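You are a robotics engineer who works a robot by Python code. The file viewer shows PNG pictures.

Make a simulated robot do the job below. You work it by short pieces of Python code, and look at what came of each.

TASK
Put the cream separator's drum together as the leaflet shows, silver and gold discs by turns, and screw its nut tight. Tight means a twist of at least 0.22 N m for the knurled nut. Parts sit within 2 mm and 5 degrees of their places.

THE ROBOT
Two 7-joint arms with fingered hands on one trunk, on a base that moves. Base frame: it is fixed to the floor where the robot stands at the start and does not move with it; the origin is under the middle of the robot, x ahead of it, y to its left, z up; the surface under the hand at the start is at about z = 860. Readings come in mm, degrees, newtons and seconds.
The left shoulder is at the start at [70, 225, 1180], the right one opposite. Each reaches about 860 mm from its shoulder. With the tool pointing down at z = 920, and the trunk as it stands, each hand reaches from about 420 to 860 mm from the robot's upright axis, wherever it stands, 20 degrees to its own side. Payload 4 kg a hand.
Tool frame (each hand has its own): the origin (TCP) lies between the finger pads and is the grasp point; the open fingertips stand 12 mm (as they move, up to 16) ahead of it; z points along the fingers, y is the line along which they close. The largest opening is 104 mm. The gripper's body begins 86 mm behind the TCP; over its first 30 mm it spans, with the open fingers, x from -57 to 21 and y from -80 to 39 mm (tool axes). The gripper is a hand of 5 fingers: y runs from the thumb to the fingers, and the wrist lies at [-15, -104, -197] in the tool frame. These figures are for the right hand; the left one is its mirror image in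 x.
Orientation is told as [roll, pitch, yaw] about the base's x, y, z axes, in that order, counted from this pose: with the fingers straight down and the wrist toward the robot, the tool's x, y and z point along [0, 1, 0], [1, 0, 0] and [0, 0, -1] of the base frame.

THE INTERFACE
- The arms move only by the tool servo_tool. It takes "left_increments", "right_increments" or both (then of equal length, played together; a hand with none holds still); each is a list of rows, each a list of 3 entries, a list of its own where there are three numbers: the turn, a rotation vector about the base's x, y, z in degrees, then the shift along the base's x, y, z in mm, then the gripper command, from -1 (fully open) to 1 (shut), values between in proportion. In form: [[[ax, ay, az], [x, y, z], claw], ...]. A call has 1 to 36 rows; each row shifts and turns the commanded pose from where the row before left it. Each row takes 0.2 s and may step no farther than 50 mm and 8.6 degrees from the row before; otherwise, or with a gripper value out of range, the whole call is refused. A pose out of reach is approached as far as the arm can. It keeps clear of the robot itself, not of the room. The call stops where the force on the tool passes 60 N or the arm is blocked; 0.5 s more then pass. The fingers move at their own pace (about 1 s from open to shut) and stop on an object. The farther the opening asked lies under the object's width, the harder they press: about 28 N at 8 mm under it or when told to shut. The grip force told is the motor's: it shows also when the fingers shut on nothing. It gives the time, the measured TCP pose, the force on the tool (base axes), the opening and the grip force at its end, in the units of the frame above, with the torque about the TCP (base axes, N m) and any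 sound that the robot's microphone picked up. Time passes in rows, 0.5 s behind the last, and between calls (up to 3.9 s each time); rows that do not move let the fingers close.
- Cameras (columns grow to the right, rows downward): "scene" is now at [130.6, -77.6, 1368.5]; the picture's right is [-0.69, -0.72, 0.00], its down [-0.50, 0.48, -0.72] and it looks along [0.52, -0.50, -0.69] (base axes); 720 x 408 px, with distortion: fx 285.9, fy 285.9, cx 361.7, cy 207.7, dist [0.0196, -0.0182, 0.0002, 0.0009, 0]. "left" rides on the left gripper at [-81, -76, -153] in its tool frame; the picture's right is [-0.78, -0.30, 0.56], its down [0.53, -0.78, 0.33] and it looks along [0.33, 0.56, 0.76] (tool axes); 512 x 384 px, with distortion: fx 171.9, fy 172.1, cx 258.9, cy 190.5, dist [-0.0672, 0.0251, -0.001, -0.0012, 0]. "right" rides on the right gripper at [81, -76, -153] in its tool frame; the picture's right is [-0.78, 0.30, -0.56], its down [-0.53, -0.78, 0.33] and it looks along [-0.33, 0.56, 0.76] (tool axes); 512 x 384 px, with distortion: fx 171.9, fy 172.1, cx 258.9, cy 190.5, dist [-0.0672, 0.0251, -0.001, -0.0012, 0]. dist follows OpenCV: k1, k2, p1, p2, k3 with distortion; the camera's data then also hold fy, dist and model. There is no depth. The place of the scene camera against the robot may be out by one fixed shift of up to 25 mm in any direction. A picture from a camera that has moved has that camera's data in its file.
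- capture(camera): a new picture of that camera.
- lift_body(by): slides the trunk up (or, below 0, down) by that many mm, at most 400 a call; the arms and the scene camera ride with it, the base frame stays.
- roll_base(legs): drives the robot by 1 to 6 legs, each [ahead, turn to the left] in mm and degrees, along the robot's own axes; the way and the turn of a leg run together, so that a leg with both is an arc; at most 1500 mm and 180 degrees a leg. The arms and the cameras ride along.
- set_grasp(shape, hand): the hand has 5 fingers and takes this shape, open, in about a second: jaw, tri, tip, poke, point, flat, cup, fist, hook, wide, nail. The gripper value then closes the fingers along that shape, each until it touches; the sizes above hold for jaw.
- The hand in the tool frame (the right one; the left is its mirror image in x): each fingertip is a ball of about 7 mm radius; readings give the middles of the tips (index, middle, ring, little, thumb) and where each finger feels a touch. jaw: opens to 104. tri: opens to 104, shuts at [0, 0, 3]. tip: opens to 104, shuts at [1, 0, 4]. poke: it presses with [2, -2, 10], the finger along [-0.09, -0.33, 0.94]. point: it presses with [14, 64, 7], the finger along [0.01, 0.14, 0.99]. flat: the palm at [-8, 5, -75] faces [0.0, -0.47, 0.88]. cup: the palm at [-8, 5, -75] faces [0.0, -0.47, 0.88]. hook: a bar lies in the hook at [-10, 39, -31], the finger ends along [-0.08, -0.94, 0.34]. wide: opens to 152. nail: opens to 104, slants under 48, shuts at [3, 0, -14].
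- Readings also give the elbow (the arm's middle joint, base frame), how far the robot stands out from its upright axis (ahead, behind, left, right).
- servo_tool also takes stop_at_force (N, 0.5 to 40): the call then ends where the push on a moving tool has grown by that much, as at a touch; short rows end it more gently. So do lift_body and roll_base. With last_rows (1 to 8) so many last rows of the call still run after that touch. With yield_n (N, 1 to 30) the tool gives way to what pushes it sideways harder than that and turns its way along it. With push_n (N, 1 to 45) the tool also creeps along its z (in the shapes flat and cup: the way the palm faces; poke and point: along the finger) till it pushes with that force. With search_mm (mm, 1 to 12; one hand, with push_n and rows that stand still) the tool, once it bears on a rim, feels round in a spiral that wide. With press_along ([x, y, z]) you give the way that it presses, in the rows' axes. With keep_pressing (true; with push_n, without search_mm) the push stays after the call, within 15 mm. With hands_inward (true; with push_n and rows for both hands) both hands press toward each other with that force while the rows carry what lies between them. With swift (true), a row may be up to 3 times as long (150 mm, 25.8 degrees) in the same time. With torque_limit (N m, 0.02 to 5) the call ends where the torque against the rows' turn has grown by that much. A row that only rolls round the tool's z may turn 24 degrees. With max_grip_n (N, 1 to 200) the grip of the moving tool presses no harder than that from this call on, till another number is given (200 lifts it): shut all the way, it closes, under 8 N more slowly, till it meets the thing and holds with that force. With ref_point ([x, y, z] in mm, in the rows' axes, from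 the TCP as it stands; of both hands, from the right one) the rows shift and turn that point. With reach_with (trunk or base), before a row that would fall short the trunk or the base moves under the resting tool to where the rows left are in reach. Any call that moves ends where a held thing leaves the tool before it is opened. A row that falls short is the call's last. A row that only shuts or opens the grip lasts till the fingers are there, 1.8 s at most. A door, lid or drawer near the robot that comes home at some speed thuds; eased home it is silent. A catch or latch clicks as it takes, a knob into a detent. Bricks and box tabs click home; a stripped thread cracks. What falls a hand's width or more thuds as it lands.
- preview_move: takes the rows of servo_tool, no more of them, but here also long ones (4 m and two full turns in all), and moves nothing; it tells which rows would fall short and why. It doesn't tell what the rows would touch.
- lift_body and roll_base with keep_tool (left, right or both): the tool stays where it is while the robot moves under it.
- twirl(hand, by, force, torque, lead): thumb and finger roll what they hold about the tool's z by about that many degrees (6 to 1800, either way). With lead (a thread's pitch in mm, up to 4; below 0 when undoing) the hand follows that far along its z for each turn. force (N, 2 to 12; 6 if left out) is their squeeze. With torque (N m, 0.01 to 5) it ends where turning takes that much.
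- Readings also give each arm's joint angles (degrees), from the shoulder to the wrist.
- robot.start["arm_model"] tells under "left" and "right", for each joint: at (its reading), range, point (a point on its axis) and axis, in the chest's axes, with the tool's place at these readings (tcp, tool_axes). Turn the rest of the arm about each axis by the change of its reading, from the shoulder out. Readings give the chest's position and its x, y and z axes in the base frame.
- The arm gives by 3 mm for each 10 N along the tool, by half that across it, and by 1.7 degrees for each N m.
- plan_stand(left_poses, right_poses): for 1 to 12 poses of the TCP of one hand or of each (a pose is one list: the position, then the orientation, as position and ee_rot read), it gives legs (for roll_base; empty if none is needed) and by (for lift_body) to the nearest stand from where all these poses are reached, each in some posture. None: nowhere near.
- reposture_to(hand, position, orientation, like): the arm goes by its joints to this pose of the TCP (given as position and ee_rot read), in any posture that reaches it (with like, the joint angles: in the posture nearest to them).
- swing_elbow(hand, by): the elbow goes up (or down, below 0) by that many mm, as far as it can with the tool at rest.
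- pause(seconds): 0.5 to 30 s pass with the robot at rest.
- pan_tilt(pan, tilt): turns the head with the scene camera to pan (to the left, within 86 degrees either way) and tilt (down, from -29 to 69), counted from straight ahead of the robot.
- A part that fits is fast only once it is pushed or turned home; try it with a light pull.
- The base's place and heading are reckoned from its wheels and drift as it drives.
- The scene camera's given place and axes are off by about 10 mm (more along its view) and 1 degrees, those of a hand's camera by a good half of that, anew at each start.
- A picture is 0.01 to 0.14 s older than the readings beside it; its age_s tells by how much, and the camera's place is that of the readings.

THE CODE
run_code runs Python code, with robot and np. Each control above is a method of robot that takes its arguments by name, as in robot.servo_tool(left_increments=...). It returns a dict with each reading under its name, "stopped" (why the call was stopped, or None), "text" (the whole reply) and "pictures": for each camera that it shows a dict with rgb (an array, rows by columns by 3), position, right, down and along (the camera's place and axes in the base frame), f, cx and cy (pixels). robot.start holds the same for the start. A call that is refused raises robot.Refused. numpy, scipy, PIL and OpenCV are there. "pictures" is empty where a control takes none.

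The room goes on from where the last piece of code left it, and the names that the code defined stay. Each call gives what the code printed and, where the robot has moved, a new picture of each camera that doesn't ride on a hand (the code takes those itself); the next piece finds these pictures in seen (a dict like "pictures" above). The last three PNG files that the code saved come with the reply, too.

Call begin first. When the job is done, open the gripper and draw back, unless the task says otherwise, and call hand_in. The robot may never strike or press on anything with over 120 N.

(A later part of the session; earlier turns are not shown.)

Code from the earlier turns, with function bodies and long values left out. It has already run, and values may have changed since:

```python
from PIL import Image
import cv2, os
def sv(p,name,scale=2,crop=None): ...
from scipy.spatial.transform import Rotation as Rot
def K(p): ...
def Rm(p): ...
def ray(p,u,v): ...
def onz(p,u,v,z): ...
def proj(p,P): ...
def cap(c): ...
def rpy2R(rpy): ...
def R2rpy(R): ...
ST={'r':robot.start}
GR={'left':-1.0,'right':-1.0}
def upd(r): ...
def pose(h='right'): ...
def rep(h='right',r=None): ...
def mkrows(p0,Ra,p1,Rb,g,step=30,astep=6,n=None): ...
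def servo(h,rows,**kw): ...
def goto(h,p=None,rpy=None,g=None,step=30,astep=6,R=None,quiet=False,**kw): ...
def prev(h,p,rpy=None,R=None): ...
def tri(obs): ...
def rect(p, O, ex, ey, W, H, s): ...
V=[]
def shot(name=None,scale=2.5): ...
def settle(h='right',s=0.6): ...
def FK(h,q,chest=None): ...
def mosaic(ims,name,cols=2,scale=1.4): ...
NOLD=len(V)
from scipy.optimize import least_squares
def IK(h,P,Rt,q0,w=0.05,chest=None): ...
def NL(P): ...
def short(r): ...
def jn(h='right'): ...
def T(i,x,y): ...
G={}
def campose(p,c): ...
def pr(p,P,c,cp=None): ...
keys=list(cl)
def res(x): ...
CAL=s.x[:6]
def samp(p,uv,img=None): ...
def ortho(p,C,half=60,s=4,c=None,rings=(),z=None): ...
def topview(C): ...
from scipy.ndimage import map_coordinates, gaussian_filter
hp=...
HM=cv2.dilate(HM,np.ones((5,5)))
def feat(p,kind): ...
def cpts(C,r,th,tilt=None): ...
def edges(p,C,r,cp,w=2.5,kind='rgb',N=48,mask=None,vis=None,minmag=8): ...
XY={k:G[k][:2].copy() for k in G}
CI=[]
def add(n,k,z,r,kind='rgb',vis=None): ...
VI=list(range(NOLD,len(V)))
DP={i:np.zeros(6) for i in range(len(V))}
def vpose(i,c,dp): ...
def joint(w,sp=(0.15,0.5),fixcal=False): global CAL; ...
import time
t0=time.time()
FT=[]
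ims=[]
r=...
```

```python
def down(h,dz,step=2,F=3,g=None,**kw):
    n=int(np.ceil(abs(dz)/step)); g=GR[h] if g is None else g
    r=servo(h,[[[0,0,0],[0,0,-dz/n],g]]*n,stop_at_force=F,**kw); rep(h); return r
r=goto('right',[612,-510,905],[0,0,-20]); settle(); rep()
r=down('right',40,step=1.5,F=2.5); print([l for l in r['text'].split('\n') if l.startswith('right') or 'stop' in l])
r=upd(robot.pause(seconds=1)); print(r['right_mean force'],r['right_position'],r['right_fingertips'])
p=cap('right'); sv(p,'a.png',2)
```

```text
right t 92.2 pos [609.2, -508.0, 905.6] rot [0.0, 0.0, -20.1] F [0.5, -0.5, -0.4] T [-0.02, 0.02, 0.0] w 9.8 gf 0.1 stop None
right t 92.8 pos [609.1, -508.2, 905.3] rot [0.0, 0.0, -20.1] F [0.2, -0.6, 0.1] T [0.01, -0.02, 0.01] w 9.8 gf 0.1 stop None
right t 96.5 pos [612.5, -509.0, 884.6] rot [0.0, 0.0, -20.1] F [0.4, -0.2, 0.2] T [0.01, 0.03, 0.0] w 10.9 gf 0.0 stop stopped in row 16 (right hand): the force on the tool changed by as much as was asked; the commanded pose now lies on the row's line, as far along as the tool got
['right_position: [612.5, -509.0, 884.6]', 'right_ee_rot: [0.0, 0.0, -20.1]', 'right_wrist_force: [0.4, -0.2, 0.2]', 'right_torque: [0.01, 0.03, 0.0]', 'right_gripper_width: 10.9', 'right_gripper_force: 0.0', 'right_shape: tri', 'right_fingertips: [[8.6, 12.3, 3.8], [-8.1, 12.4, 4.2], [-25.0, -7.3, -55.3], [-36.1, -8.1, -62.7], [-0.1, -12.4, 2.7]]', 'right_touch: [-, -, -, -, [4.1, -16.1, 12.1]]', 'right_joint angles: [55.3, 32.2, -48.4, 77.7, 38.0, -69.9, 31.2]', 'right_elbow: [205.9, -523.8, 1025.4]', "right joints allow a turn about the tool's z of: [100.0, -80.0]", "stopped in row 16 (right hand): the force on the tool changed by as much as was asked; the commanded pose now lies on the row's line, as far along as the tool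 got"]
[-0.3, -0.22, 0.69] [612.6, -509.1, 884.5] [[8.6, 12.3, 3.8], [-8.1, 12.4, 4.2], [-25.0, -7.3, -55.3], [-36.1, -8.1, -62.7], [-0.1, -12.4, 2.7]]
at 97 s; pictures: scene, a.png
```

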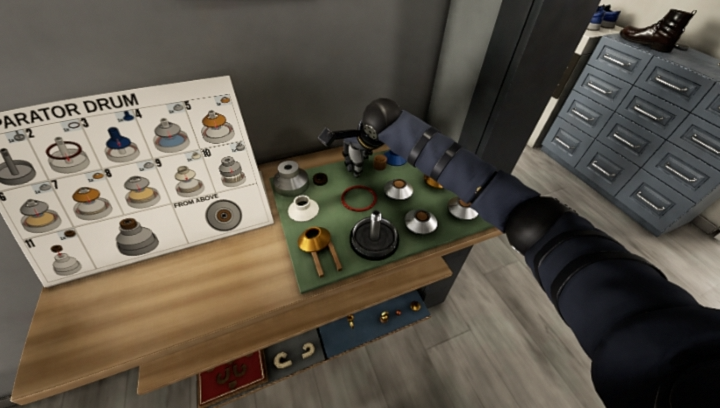

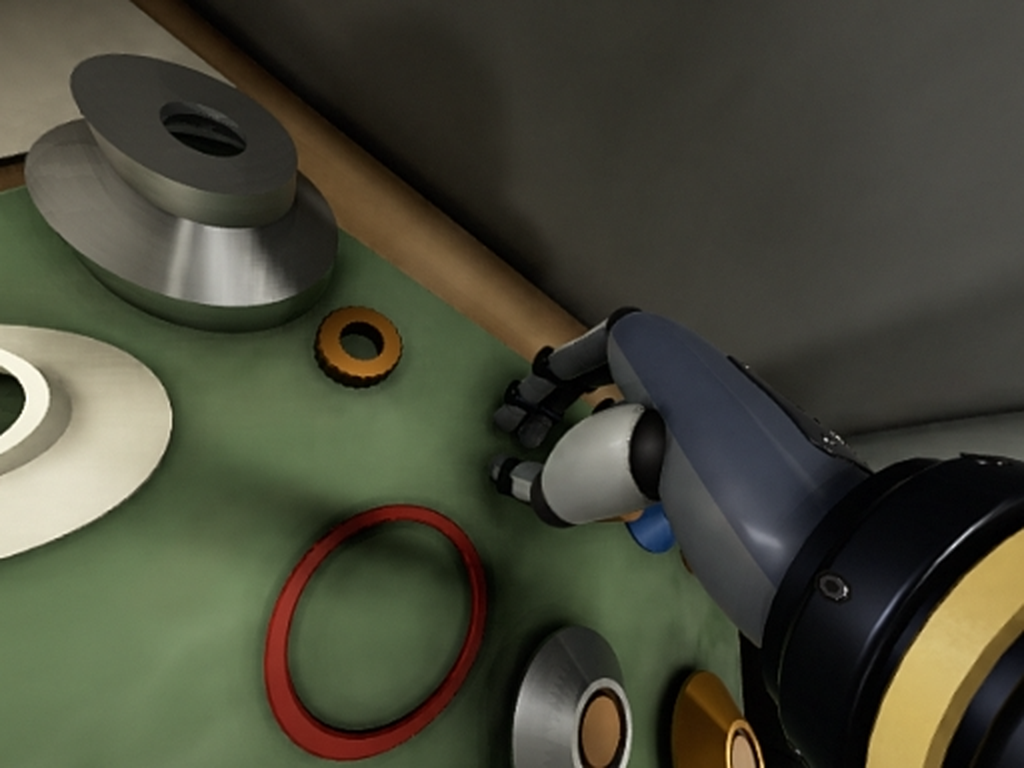

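```python
p=shot(); sv(p,'a.png',7,(120,240,260,384))
CMD={}
def sync(h='right'): CMD[h]=pose(h)
def servo(h,rows,**kw):
    r=upd(robot.servo_tool(**{h+'_increments':rows},**kw)); GR[h]=rows[-1][2]
    s=short(r)
    if r['stopped'] or s or any(k in kw for k in ('push_n','yield_n','ref_point','search_mm')) or h not in CMD: sync(h)
    else:
        P,R=CMD[h]; P=P.copy()
        for rv,d,g in rows: P=P+d; R=Rot.from_rotvec(rv,degrees=True).as_matrix()@R
        CMD[h]=(P,R)
    if s: print('!!',s)
    return r
def goto(h,p=None,rpy=None,g=None,step=25,astep=5,R=None,quiet=False,ease=True,**kw):
    p0,Ra=CMD[h]
    p1=p0 if p is None else np.array(p,float)
    Rb=R if R is not None else (Ra if rpy is None else rpy2R(rpy))
    g=GR[h] if g is None else g
    rv=Rot.from_matrix(Rb@Ra.T).as_rotvec(degrees=True); d=p1-p0
    n=max(1,int(np.ceil(np.linalg.norm(d)/step)),int(np.ceil(np.linalg.norm(rv)/astep)))
    w=np.ones(n)
    if ease and np.linalg.norm(d)/n>4: w=np.r_[.4,w,.6,.3,.12,.05]
    w/=w.sum()
    rows=[[(rv*a).tolist(),(d*a).tolist(),float(g)] for a in w]
    for i in range(0,len(rows),36):
        r=servo(h,rows[i:i+36],**kw)
        if r['stopped'] or short(r): break
    if not quiet: rep(h)
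    return r
sync('right');sync('left')
goto('right',[600,-510,925],[0,0,-20],step=10)
goto('right',[540,-465,925],[0,0,-20],g=-1); settle(); rep()
p=shot('b.png')
```

```text
right t 99.8 pos [600.3, -510.6, 924.5] rot [0.0, -0.1, -19.6] F [0.5, 0.6, 0.2] T [0.01, -0.01, 0.02] w 11.2 gf 0.0 stop None
right t 101.9 pos [537.1, -466.4, 924.8] rot [0.0, -0.1, -19.6] F [0.7, 0.3, 0.6] T [0.03, 0.02, 0.0] w 99.2 gf 0.0 stop None
right t 102.5 pos [537.3, -466.3, 925.0] rot [0.0, -0.1, -19.6] F [-0.1, -0.1, 0.5] T [0.02, -0.06, 0.0] w 99.2 gf 0.0 stop None
at 102 s; pictures: scene, a.png, b.png
```

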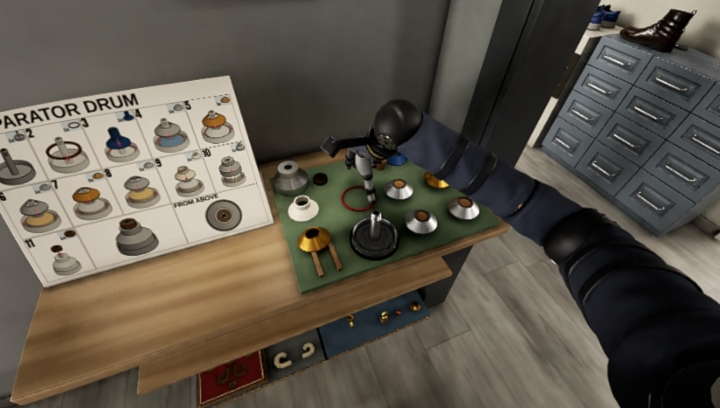

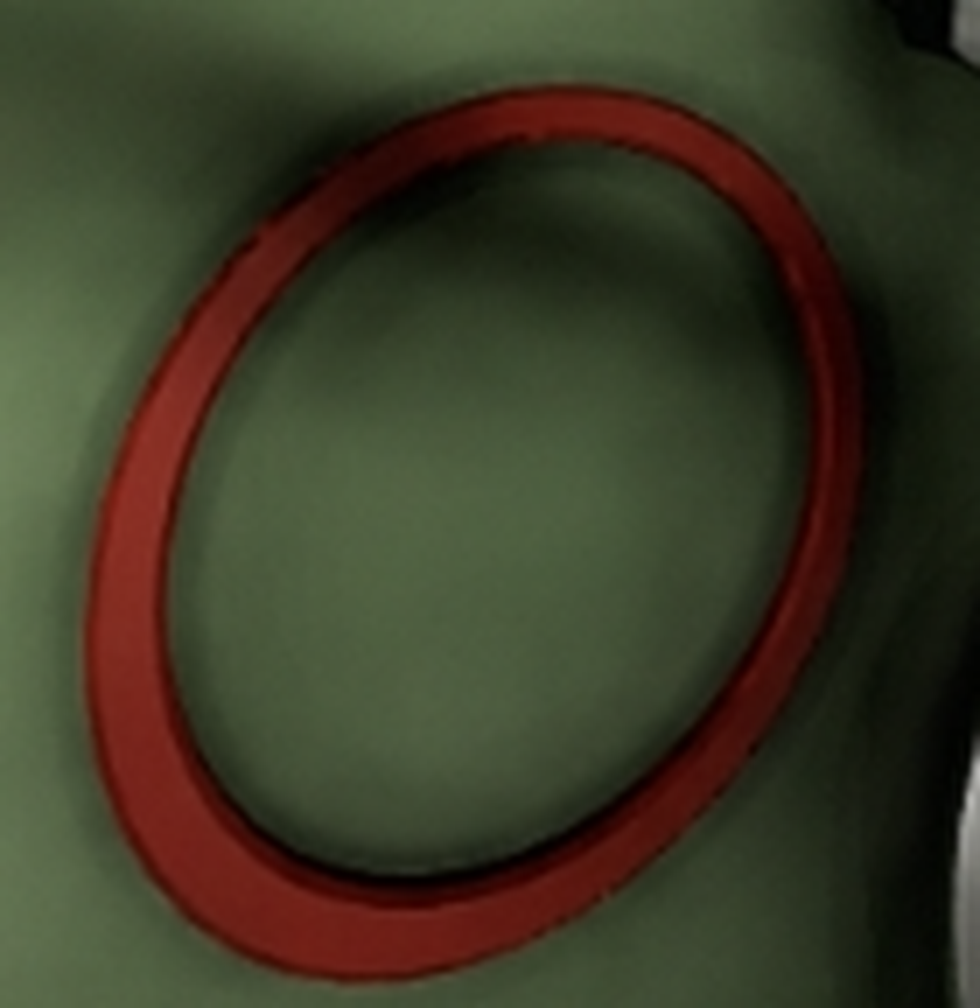

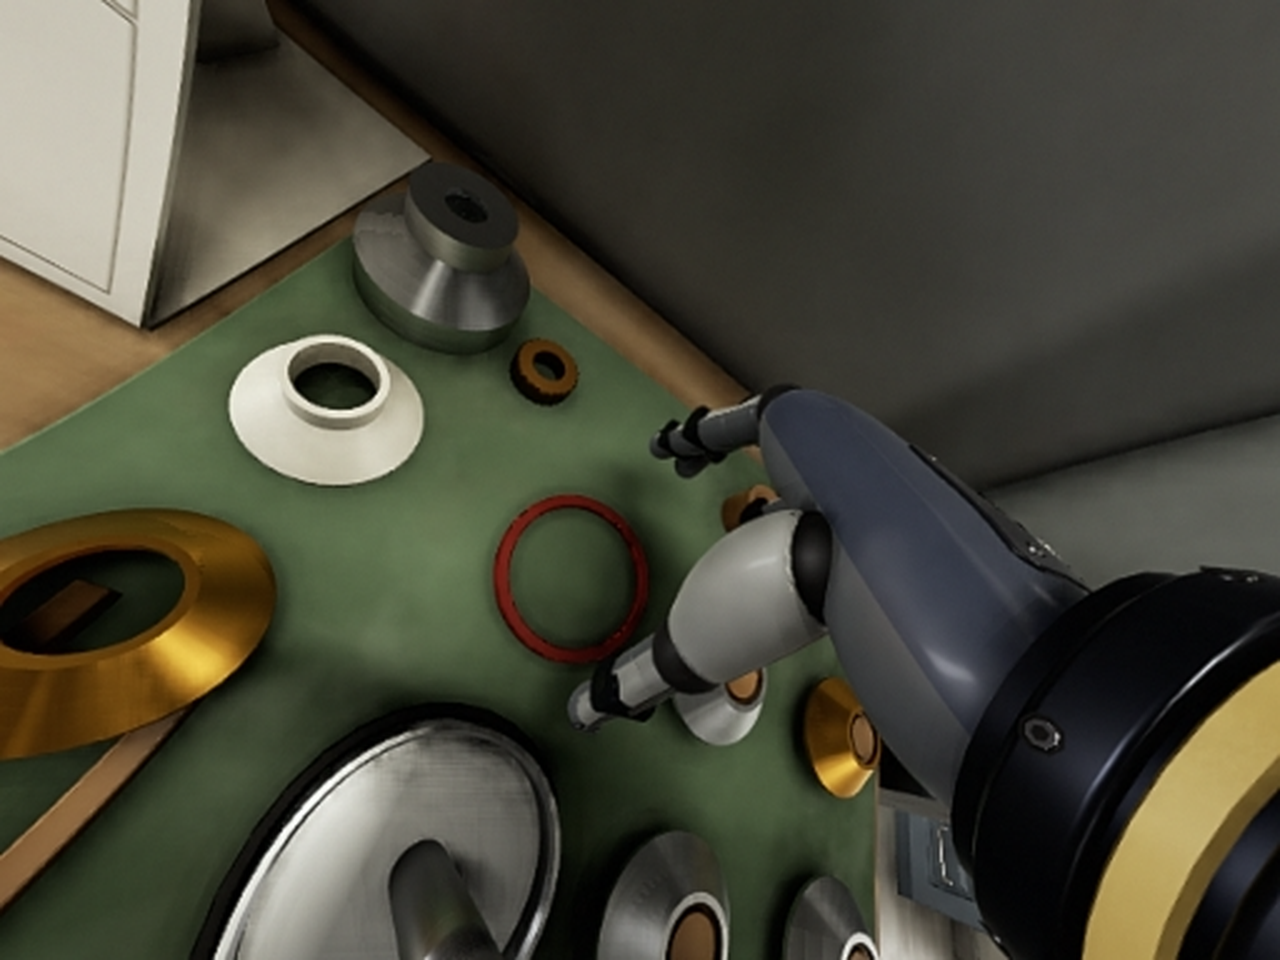

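```python
def vp(p):
    for i,q in enumerate(V):
        if q is p and i in DP: return vpose(i,CAL,DP[i])
    return campose(p,CAL)
def look(p,C,half=70,size=480,circles=(),pts=(),cp=None):
    # virtual pinhole camera aimed at C, upright
    o,R=vp(p) if cp is None else cp
    C=np.array(C,float); a=C-o; D=np.linalg.norm(a); a/=D
    rt=np.cross(a,[0,0,1.]); rt/=np.linalg.norm(rt); dn=np.cross(a,rt)
    s=size/(2*half); g=(np.arange(size)+.5)/s-half; xx,yy=np.meshgrid(g,g)
    P=C+xx.reshape(-1,1)*rt+yy.reshape(-1,1)*dn
    im=samp(p,pr(p,P,None,(o,R)).reshape(size,size,2)).copy()
    def q(P):
        d=np.atleast_2d(P)-o; k=D/(d@a); return np.c_[(d@rt*k+half)*s,(d@dn*k+half)*s]
    cols=[(0,255,255),(255,255,0),(255,0,255),(0,255,0),(255,128,0),(80,160,255),(255,255,255)]
    for j,(c,r_) in enumerate(circles):
        for u,v in q(cpts(np.array(c,float),r_,np.arange(36)*np.pi/18)): cv2.circle(im,(int(u),int(v)),1,cols[j%7],-1)
    for P_ in pts:
        u,v=q(P_)[0]; cv2.drawMarker(im,(int(u),int(v)),(255,0,0),cv2.MARKER_CROSS,8,1)
    return im
def gam(im,g=0.6): return (255*(im/255.)**g).astype(np.uint8)
SP=XY['spin']
mosaic([gam(look(V[i],[*SP,905],70,520,[([*SP,956],8),([*SP,893],46)])) for i in [4,5,6,7,11,17]],'a.png',3,1)
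Sx=cap('scene'); sv(Sx,'b.png',8,(330,190,420,275))
```

```text
at 102 s; pictures: a.png, b.png
```

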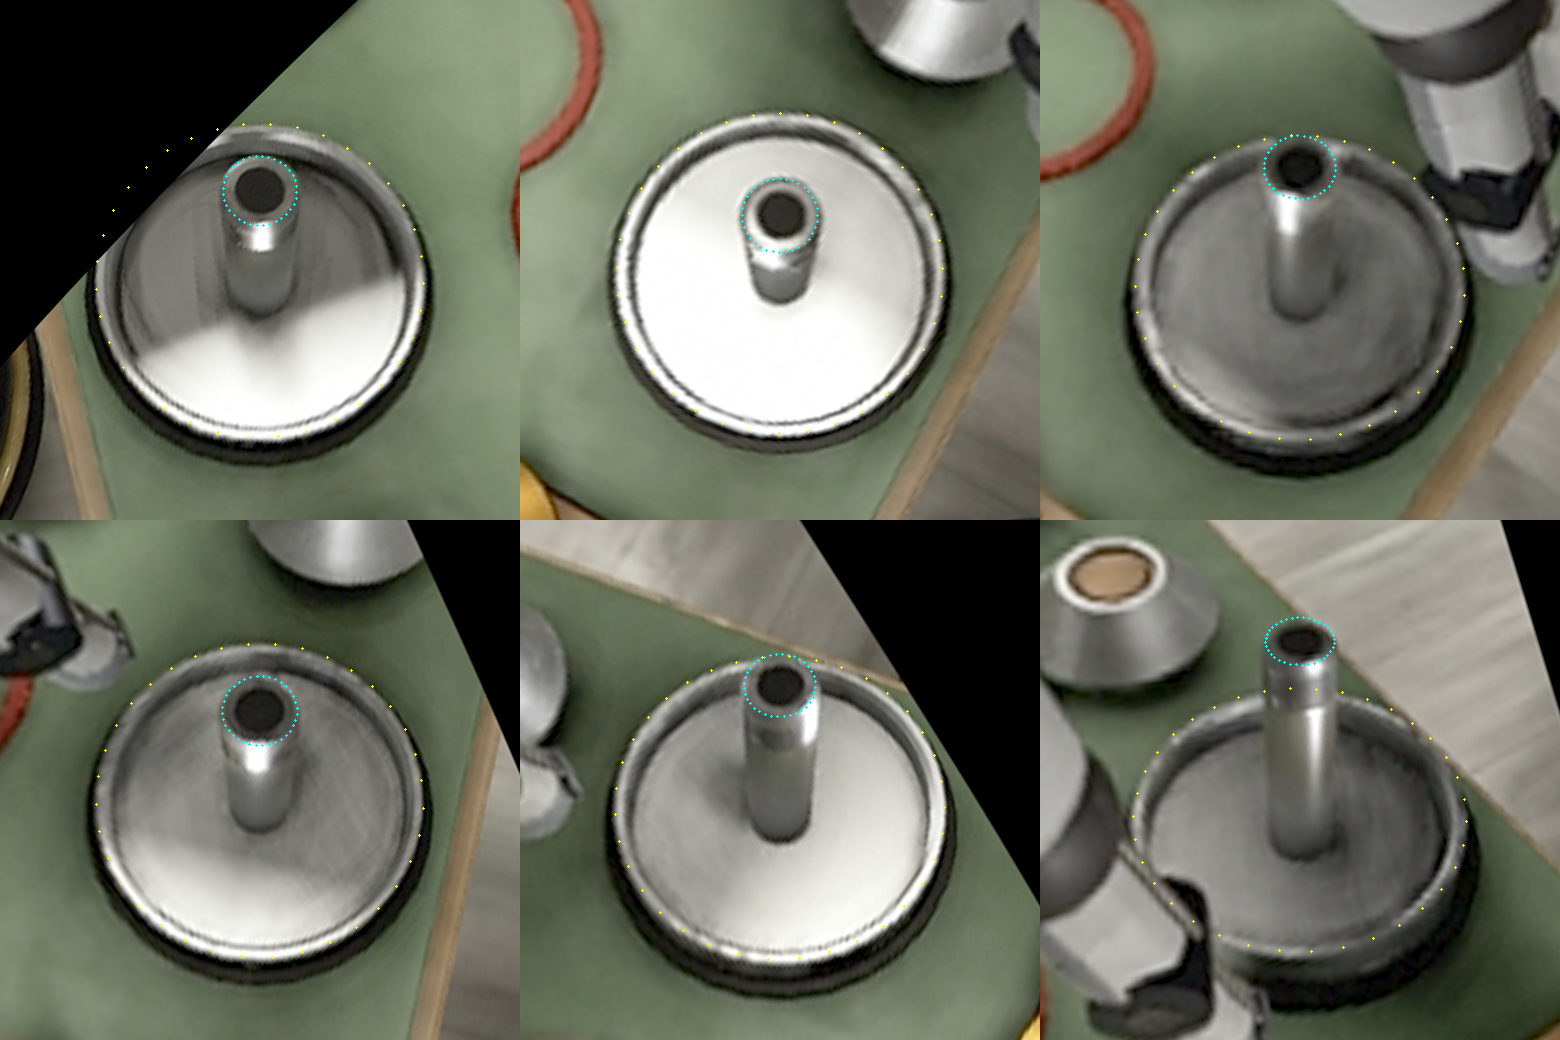

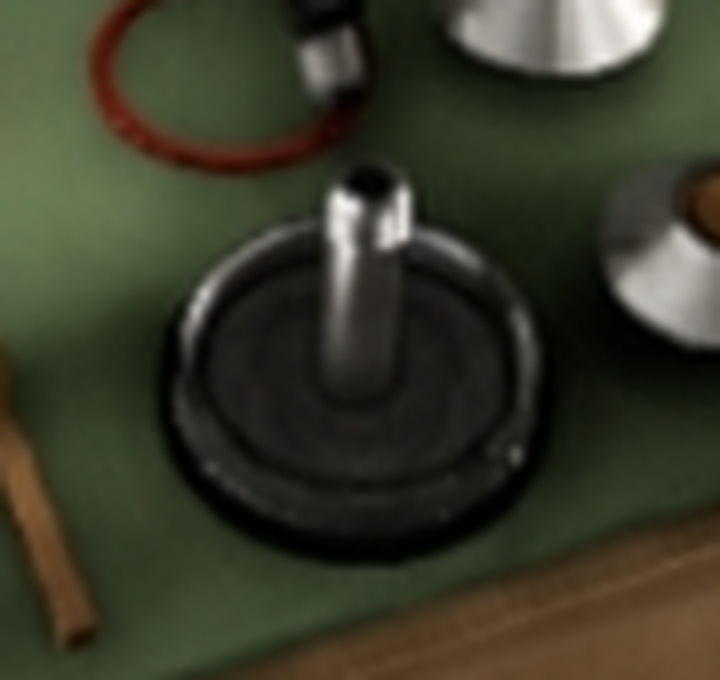

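```python
def fitc(views,C,r,ws=(2.5,1.5,1.2),kind='rgb',side=None,free='xyzr',mask=None,vis=None,N=60,tilt=False,minmag=8,verbose=True):
    x=np.r_[C,r,0,0].astype(float); idx=['xyzr'.index(c) for c in free]+([4,5] if tilt else [])
    for w in ws:
        obs=[]
        for p in views:
            cp=vp(p); th,uv,n=edges(p,x[:3],x[3],cp,w,kind,N,mask=mask,vis=vis,minmag=minmag)
            if side is not None and len(th):
                d=cp[0][:2]-x[:2]; cs=(np.cos(th)*d[0]+np.sin(th)*d[1]-x[3])/np.linalg.norm(d)
                m=cs>0.05 if side=='near' else cs<-0.3
                th,uv,n=th[m],uv[m],n[m]
            if len(th)>3: obs.append((p,cp,th,uv,n))
        def f(y):
            z=x.copy(); z[idx]=y
            return np.concatenate([((pr(p,cpts(z[:3],z[3],th,z[4:6]),None,cp)-uv)*n).sum(1) for p,cp,th,uv,n in obs])
        s=least_squares(f,x[idx],loss='cauchy',f_scale=0.3); x[idx]=s.x
    if verbose: print('fit',x[:4].round(2),'tilt',np.degrees(x[4:]).round(1),'n',len(s.fun),'med',np.median(abs(s.fun)).round(2))
    return x
VB=[V[i] for i in [4,5,6,7,8,9,11,12,13,14,15,17]]
print('rim outer'); a=fitc(VB,[*SP,893],46.5,side='far',ws=(1.5,1.2,1))
print('rim inner'); a=fitc(VB,[*SP,893],43,side='near',ws=(1.2,1,1))
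print('rim inner all'); a=fitc(VB,[*SP,893],43,ws=(1.2,1,1))
print('floor'); a=fitc(VB,[*SP,882],43,side='far',ws=(1.5,1,1),free='z')
print('spindle foot'); a=fitc(VB,[*SP,882],8.5,side='near',ws=(1.5,1,1),free='zr')
print('pad'); a=fitc(VB,[*SP,872],52,side='near',kind='grn')
VR=[V[i] for i in [4,5,7,9,10,11,12,14,16,17,18,19]]
RG=XY['ring']
for nm,r_,sd in [('out top',42,'far'),('out bot',42,'near'),('in top',35.3,'near'),('in bot',35.3,'far')]:
    print(nm); 
    try: fitc(VR,[*RG,874],r_,side=sd,kind='grn',free='zr')
    except Exception as e: print(e)
ims=[gam(look(V[i],[*SP,890],58,760,[([*SP,893],46.5),([*SP,893],43),([*SP,882],43),([*SP,882],8.5),([*SP,872],52)])) for i in [4,17]]
mosaic(ims,'a.png',2,1)
```

```text
rim outer
fit [ 429.27 -405.62  891.5    46.25] tilt [0. 0.] n 284 med 0.14
rim inner
fit [ 429.28 -405.5   889.76   42.67] tilt [0. 0.] n 121 med 0.24
rim inner all
fit [ 429.12 -405.06  892.31   43.5 ] tilt [0. 0.] n 394 med 0.27
floor
fit [ 429.18 -405.51  878.32   43.  ] tilt [0. 0.] n 242 med 0.15
spindle foot
fit [ 429.18 -405.51  879.06    8.99] tilt [0. 0.] n 265 med 0.12
pad
fit [ 429.14 -405.49  870.47   50.37] tilt [0. 0.] n 144 med 0.23
out top
fit [ 539.28 -458.61  874.74   41.84] tilt [0. 0.] n 293 med 0.09
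out bot
fit [ 539.28 -458.61  872.92   41.94] tilt [0. 0.] n 215 med 0.14
in top
fit [ 539.28 -458.61  875.03   35.55] tilt [0. 0.] n 228 med 0.1
in bot
fit [ 539.28 -458.61  873.04   35.59] tilt [0. 0.] n 288 med 0.11
at 102 s; pictures: a.png
```

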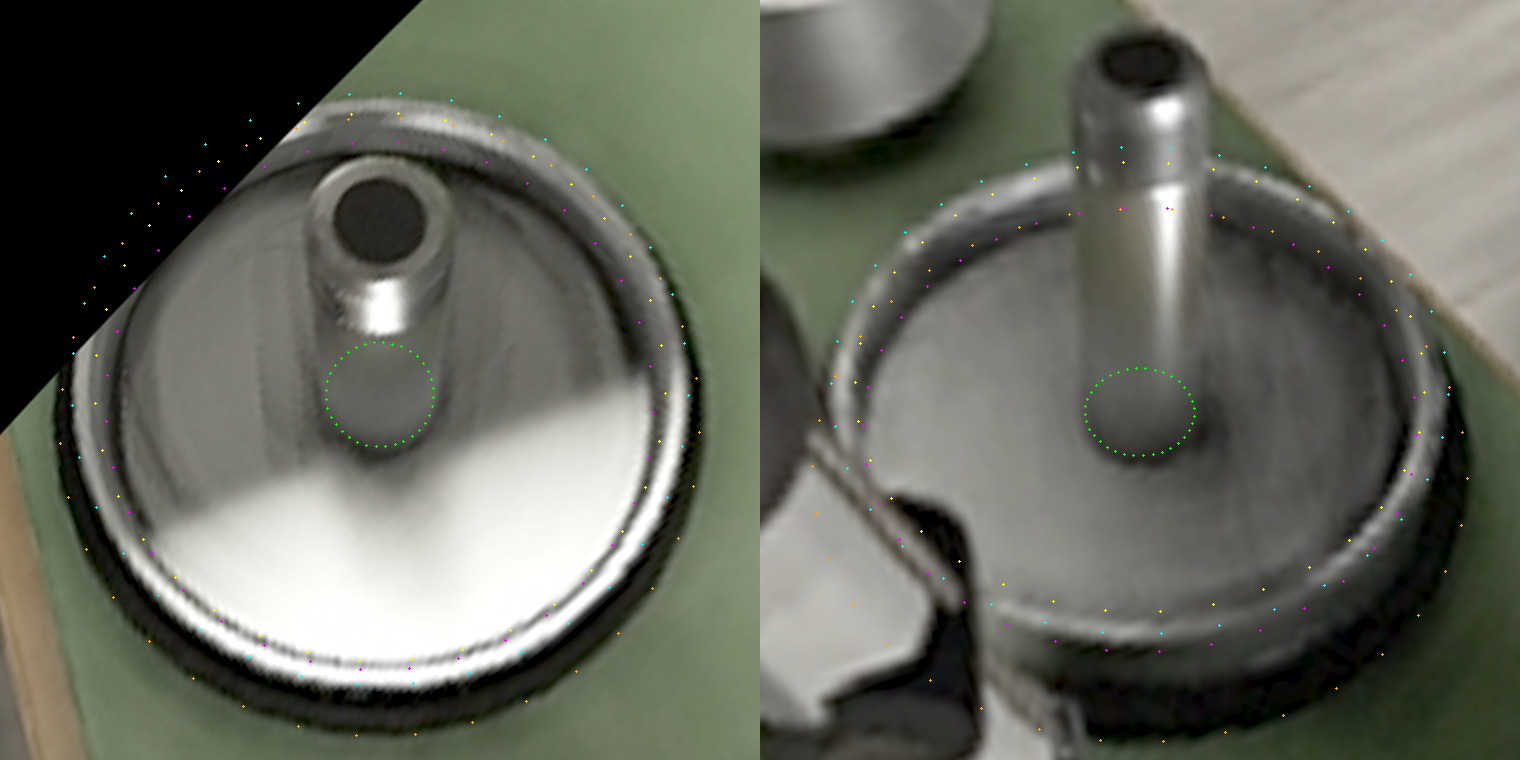

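```python
def tch(h='right'):
    r=ST['r']; print('   tips',r[h+'_fingertips'],[l for l in r['text'].split('\n') if l.startswith(h+'_touch') or 'mean force' in l and l.startswith(h)])
def fine(h,P,rpy=None,R=None,tol=0.5,it=3,**kw):
    # bring the measured pose to P by small corrections
    Rb=R if R is not None else (CMD[h][1] if rpy is None else rpy2R(rpy))
    for i in range(it):
        p,Ra=pose(h); e=np.array(P)-p; rv=Rot.from_matrix(Rb@Ra.T).as_rotvec(degrees=True)
        if np.linalg.norm(e)<tol and np.linalg.norm(rv)<0.5: break
        if np.linalg.norm(rv)<0.5: rv=rv*0
        r=servo(h,[[(rv*0.4).tolist(),(e*0.4).tolist(),GR[h]]]*2+[[[0,0,0],[0,0,0],GR[h]]],**kw)
        if r['stopped']: break
    rep(h); print('   cmd-meas',(CMD[h][0]-pose(h)[0]).round(1))
goto('right',[*RG,910],[0,0,0],g=-0.92,step=10); jn()
goto('right',[*RG,892],[0,0,0],step=3); fine('right',[*RG,892],[0,0,0]); tch()
p=shot(); sv(p,'a.png',4,(150,140,400,340))
```

```text
right t 103.8 pos [537.0, -458.3, 908.4] rot [0.0, -0.2, 0.2] F [0.1, 0.1, -0.3] T [0.02, -0.05, 0.03] w 97.7 gf 0.1 stop None
   q [50.0, 43.9, -46.7, 99.2, 51.5, -70.6, 19.8] elbow [145.9, -558.9, 1031.7] chest [54.8, -47.4, 1179.6]
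right t 105.6 pos [537.3, -458.7, 891.7] rot [-0.3, 0.2, 0.1] F [0.3, -0.2, -0.5] T [0.0, 0.01, 0.02] w 97.7 gf 0.1 stop None
right t 107.9 pos [538.4, -459.8, 893.3] rot [-0.3, 0.2, 0.1] F [0.0, 0.5, -0.2] T [0.0, -0.01, -0.01] w 97.7 gf 0.0 stop None
   cmd-meas [ 1.2  1.8 -0.7]
   tips [[9.1, 57.3, 4.2], [-8.8, 57.2, 4.0], [-25.0, -7.3, -55.3], [-36.1, -8.1, -62.7], [-0.4, -57.6, 1.8]] []
at 108 s; pictures: scene, a.png
```

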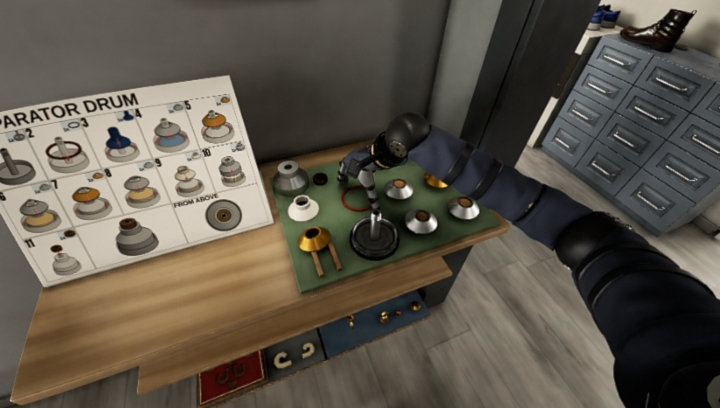

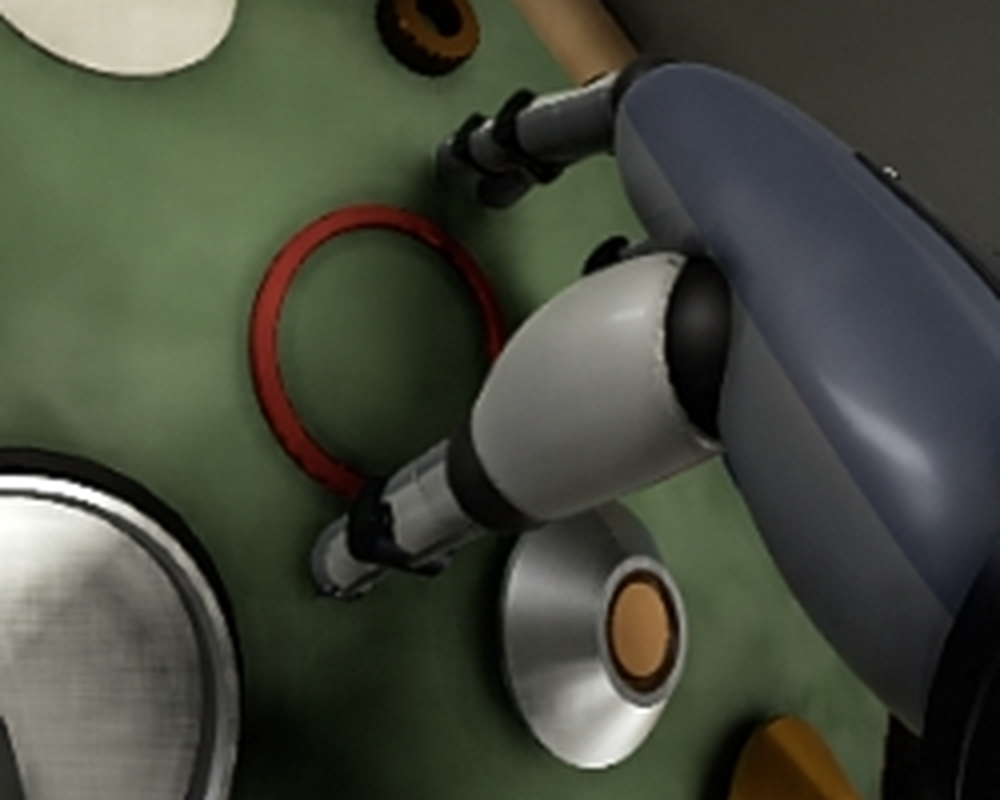

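```python
r=down('right',14,step=1,F=3); tch()
r=servo('right',[[[0,0,0],[0,0,0],GR['right']]]*4,push_n=4); rep(); tch()
p=shot(); sv(p,'a.png',4,(150,140,400,340))
```

```text
right t 110.8 pos [539.8, -459.0, 883.6] rot [-0.3, 0.1, 0.1] F [-0.2, -0.3, 1.5] T [-0.03, -0.01, -0.01] w 96.6 gf 0.0 stop stopped in row 12 (right hand): the force on the tool changed by as much as was asked; the commanded pose now lies on the row's line, as far along as the tool got
   tips [[9.1, 57.3, 4.2], [-8.8, 57.2, 4.0], [-25.0, -7.3, -55.3], [-36.1, -8.1, -62.7], [-0.4, -57.6, 1.8]] ['right_touch: [-, [-11.4, 59.2, 11.1], -, -, -]']
right t 111.9 pos [539.5, -458.0, 882.4] rot [-0.3, -0.3, 0.0] F [-1.6, 0.3, 2.9] T [-0.01, -0.16, -0.03] w 96.8 gf 0.0 stop None
   tips [[9.1, 57.3, 4.2], [-8.8, 57.2, 4.0], [-25.0, -7.3, -55.3], [-36.1, -8.1, -62.7], [-0.4, -57.6, 1.8]] ['right_mean force: [-0.73, 0.2, 2.2]', 'right_touch: [-, [-8.6, 59.0, 12.4], -, -, -]']
at 112 s; pictures: scene, a.png
```

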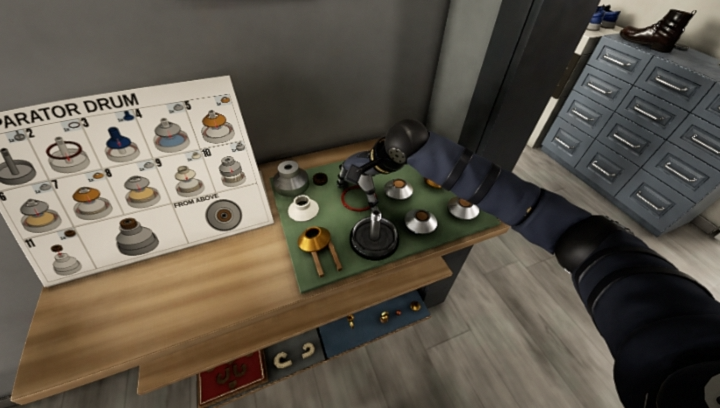

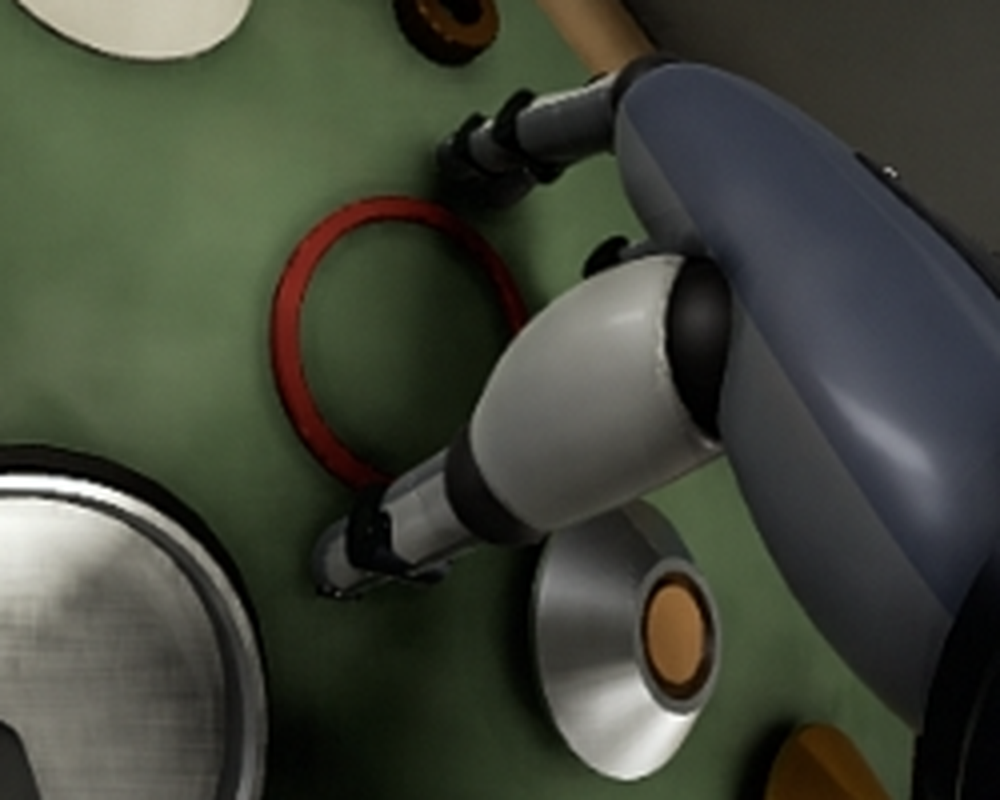

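```python
g=GR['right']
r=servo('right',[[[0,-0.4,0],[0,0,0],g]]*2+[[[0,0,0],[0,0,0],g]]*4,push_n=4); rep(); tch()
r=servo('right',[[[0,0,0],[0,0,0],1]]*8,push_n=3,max_grip_n=4); rep(); tch()
p=shot(); sv(p,'a.png',4,(150,140,400,340))
```

```text
right t 113.6 pos [539.3, -458.5, 882.2] rot [-0.1, -1.2, 0.1] F [-2.5, -1.0, 4.4] T [-0.05, -0.2, -0.07] w 97.4 gf 0.1 stop None
   tips [[9.1, 57.3, 4.2], [-8.9, 57.0, 5.5], [-25.0, -7.3, -55.3], [-36.1, -8.1, -62.7], [-0.4, -57.6, 1.8]] ['right_mean force: [-0.8, -0.53, 3.89]', 'right_touch: [-, [-10.6, 58.3, 11.7], -, -, -]']
right t 115.7 pos [539.6, -458.1, 882.5] rot [0.0, -0.7, 0.1] F [0.2, 0.1, 3.2] T [0.03, 0.03, 0.0] w 74.1 gf 3.8 stop None
   tips [[9.0, 43.2, 4.4], [-9.0, 44.4, 4.3], [-25.5, -7.6, -59.0], [-36.0, -8.4, -66.1], [0.3, -47.0, 2.9]] ['right_mean force: [-0.08, -0.01, 3.63]', 'right_touch: [[7.9, 40.5, 7.7], [-8.2, 41.0, 7.9], -, -, [1.1, -44.7, 7.7]]']
at 116 s; pictures: scene, a.png
```

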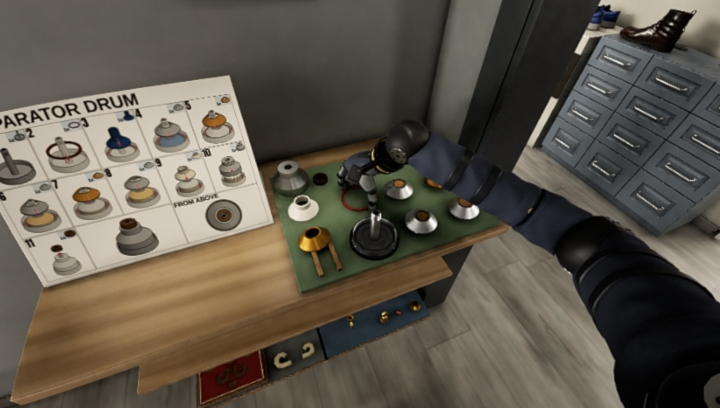

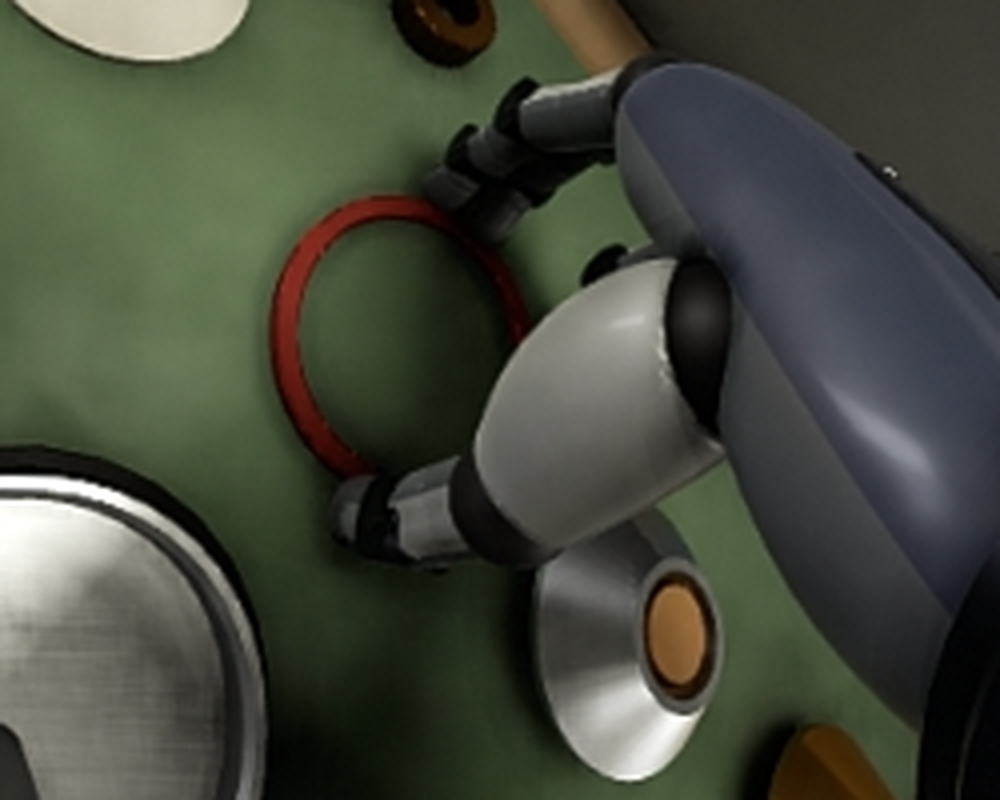

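```python
r=servo('right',[[[0,0,0],[0,0,1.0],1]]*7); rep(); tch()
r=upd(robot.pause(seconds=1)); rep(); tch()
p=shot(); sv(p,'a.png',4,(150,140,400,340))
```

```text
right t 117.3 pos [539.3, -457.5, 888.8] rot [0.1, -0.6, 0.1] F [0.1, 0.1, 0.0] T [0.02, 0.03, -0.02] w 63.9 gf 3.7 stop None
   tips [[8.8, 40.6, 4.1], [-9.4, 40.9, 4.0], [-24.9, -6.4, -63.0], [-35.6, -5.8, -68.5], [-0.8, -38.9, 3.1]] ['right_touch: [-, [-5.6, 39.7, 11.3], -, -, [0.9, -42.2, 11.3]]']
right t 118.3 pos [539.0, -457.6, 889.0] rot [0.0, -0.6, 0.1] F [0.0, 0.5, 0.2] T [0.03, 0.02, -0.01] w 63.6 gf 4.0 stop None
   tips [[8.7, 38.8, 4.2], [-9.4, 40.9, 4.0], [-24.9, -6.4, -63.0], [-35.6, -5.8, -68.5], [-0.8, -38.9, 3.1]] ['right_mean force: [0.54, 0.26, 0.52]', 'right_touch: [-, [-5.1, 40.3, 10.4], -, -, [-0.9, -42.2, 10.9]]']
at 118 s; pictures: scene, a.png
```

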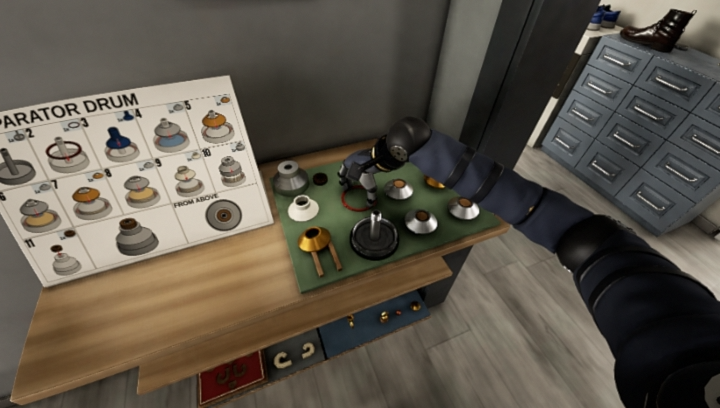

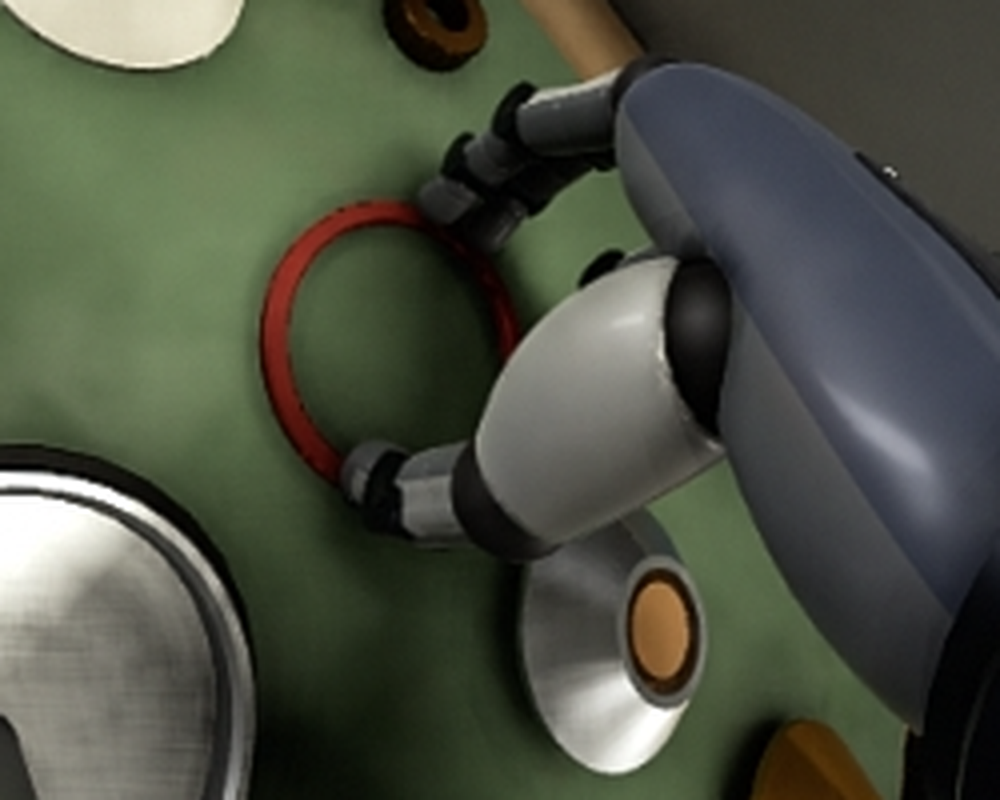

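```python
def redpix(p):
    a=p['rgb'].astype(float); return (a[...,0]-a[...,1])/(a.sum(2)+30)
def feat(p,kind):
    if ('f_'+kind) not in p:
        a=p['rgb'].astype(float)
        if kind=='rgb': f=a
        elif kind=='grn': f=(400*(a[...,1]-0.5*(a[...,0]+a[...,2]))/(a.sum(2)+40))[...,None]*3
        elif kind=='red': f=(500*redpix(p))[...,None]
        elif kind=='blu': f=(500*(a[...,2]-a[...,0])/(a.sum(2)+30))[...,None]
        p['f_'+kind]=gaussian_filter(f,(0.5,0.5,0))
    return p['f_'+kind]
def edges(p,C,r,cp,w=2.5,kind='rgb',N=48,mask=None,vis=None,minmag=8,tilt=None,pol=0):
    th=np.arange(N)*2*np.pi/N
    uv=pr(p,cpts(C,r,th,tilt),None,cp); uv2=pr(p,cpts(C,r,th+0.01,tilt),None,cp)
    t=uv2-uv; L=np.linalg.norm(t,axis=1)+1e-9; n=np.c_[-t[:,1],t[:,0]]/L[:,None]
    if ((uv-pr(p,C,None,cp))*n).sum()<0: n=-n
    H,W=p['rgb'].shape[:2]
    ok=(uv[:,0]>5)&(uv[:,0]<W-6)&(uv[:,1]>5)&(uv[:,1]<H-6)
    m=p.get('mask',HM) if mask is None else mask
    ok[ok]&=m[uv[ok,1].astype(int),uv[ok,0].astype(int)]==0
    if vis is not None:
        d=cp[0]-cpts(C,r,th); d/=np.linalg.norm(d,axis=1)[:,None]
        sl=np.radians(vis); nn=np.c_[np.cos(th)*np.sin(sl),np.sin(th)*np.sin(sl),np.full(N,np.cos(sl))]
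        ok&=(nn*d).sum(1)>0.08
    if not ok.any(): return np.zeros(0),np.zeros((0,2)),np.zeros((0,2))
    th,uv,n=th[ok],uv[ok],n[ok]
    ss=np.arange(-w-0.5,w+0.51,0.25); f=feat(p,kind)
    Q=uv[:,None]+ss[None,:,None]*n[:,None]
    vals=np.stack([map_coordinates(f[...,c],[Q[...,1],Q[...,0]],order=1) for c in range(f.shape[2])],-1)
    dv=vals[:,4:]-vals[:,:-4]
    g=np.linalg.norm(dv,axis=2) if pol==0 else pol*dv.mean(2); sg=ss[2:-2]
    g=gaussian_filter(g,(0,1.2),mode='nearest')
    j=g.argmax(1); good=(j>0)&(j<len(sg)-1)&(g.max(1)>minmag); j=np.clip(j,1,len(sg)-2); I=np.arange(len(j))
    a,b,c_=g[I,j-1],g[I,j],g[I,j+1]; off=sg[j]+0.25*0.5*(a-c_)/(a-2*b+c_-1e-9)
    return th[good],(uv+off[:,None]*n)[good],n[good]
def fitpart(views,C,circs,ws=(4,2.5,1.5,1.2),free='xyzt',tilt0=(0,0),mask=None,draw=None,box=(160,130,380,330),N=72):
    # circs: dicts dz,r,kind,side,pol,vis ; rigid part with axis tilt
    x=np.r_[C,tilt0].astype(float); idx=[i for i,c in enumerate('xyztt') if c in free]
    cen=lambda z,c: z[:3]+c.get('dz',0)*np.array([-z[3],-z[4],1])
    for w in ws:
        obs=[]
        for p in views:
            cp=vp(p)
            for c in circs:
                th,uv,n=edges(p,cen(x,c),c['r'],cp,w,c.get('kind','rgb'),N,mask=mask,vis=c.get('vis'),minmag=c.get('mm',8),tilt=x[3:5],pol=c.get('pol',0))
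                if c.get('side') and len(th):
                    d=cp[0][:2]-x[:2]; cs=(np.cos(th)*d[0]+np.sin(th)*d[1]-c['r'])/np.linalg.norm(d)
                    m=cs>0 if c['side']=='near' else cs<0
                    th,uv,n=th[m],uv[m],n[m]
                if len(th)>2: obs.append((p,cp,c,th,uv,n))
        def f(y):
            z=x.copy(); z[idx]=y
            return np.concatenate([((pr(p,cpts(cen(z,c),c['r'],th,z[3:5]),None,cp)-uv)*n).sum(1) for p,cp,c,th,uv,n in obs])
        s=least_squares(f,x[idx],loss='cauchy',f_scale=0.3 if w<3 else 0.8,x_scale=np.array([1,1,1,.03,.03])[idx]); x[idx]=s.x
    p=views[-1]
    sd=np.sqrt(np.diag(np.linalg.pinv(s.jac.T@s.jac)))*0.3
    print('part',x[:3].round(1),'tilt',np.degrees(x[3:]).round(1),'n',len(s.fun),'med',np.median(abs(s.fun)).round(2),'sd',sd.round(2),'| in tool',((x[:3]-p['tcp'])@p['Rt']).round(1))
    if draw:
        k=5; im=cv2.resize(gam(p['rgb'][box[1]:box[3],box[0]:box[2]],.75),None,fx=k,fy=k,interpolation=cv2.INTER_CUBIC)
        for c in circs:
            for u,v in pr(p,cpts(cen(x,c),c['r'],np.arange(48)*np.pi/24,x[3:5]),None,vp(p)): cv2.circle(im,(int((u-box[0]+.5)*k),int((v-box[1]+.5)*k)),1,(0,255,255),-1)
        for q,cp,c,th,uv,n in obs:
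            if q is p:
                for u,v in uv: cv2.circle(im,(int((u-box[0]+.5)*k),int((v-box[1]+.5)*k)),1,(255,255,0),-1)
        Image.fromarray(im).save(draw)
    return x
RINGC=[dict(dz=0,r=41.9,kind='red',side='far',pol=-1,mm=15),dict(dz=-2,r=41.9,kind='red',side='near',pol=-1,mm=15),dict(dz=0,r=35.55,kind='red',side='near',pol=1,mm=15),dict(dz=-2,r=35.55,kind='red',side='far',pol=1,mm=15)]
Z0=np.zeros_like(HM)
x=fitpart([V[-4]],[*RG,875],RINGC,mask=Z0)
x=fitpart([V[-1]],[*RG,877],RINGC,mask=Z0,draw='a.png')
r=servo('right',[[[0,0,0],[0,0,1.5],1]]*7); rep(); tch()
r=upd(robot.pause(seconds=2)); rep(); tch()
p=shot()
x=fitpart([p],p['tcp']+[0,0,-11],RINGC,ws=(6,4,2.5,1.5),mask=Z0,draw='b.png')
```

```text
part [ 539.2 -460.   872.9] tilt [1.8 1.2] n 106 med 0.17 sd [0.39 0.26 0.9  0.01 0.01] | in tool [-0.1  0.9 20.4]
part [ 539.1 -458.2  872.9] tilt [1.3 1.7] n 89 med 0.17 sd [0.46 0.28 0.96 0.01 0.01] | in tool [-0.6 -0.  16.1]
right t 119.5 pos [539.3, -459.2, 890.6] rot [0.0, -0.6, 0.1] F [-0.8, 0.6, 0.0] T [0.01, 0.0, -0.02] w 47.0 gf 0.1 stop stopped in row 4 (right hand): the held thing left the tool; the commanded pose is now the measured one
   tips [[8.7, 29.9, 4.6], [-8.9, 30.1, 3.7], [-25.0, -7.0, -56.0], [-36.6, -7.2, -61.7], [-0.2, -30.2, 3.1]] []
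right t 121.5 pos [539.2, -459.1, 890.6] rot [0.0, -0.6, 0.1] F [-0.4, 0.5, -0.9] T [-0.01, -0.03, -0.03] w 0.0 gf 3.7 stop None
   tips [[8.5, 4.3, 4.2], [-9.4, 3.7, 4.1], [-25.0, -7.0, -56.0], [-37.1, -7.8, -62.0], [-0.3, -6.4, 3.1]] ['right_mean force: [-0.15, -0.03, -0.07]']
part [ 537.5 -458.8  875.2] tilt [-0.4 -0. ] n 98 med 0.2 sd [0.24 0.17 0.41 0.01 0.01] | in tool [ 0.3 -1.8 15.4]
at 122 s; pictures: scene, a.png, b.png
```

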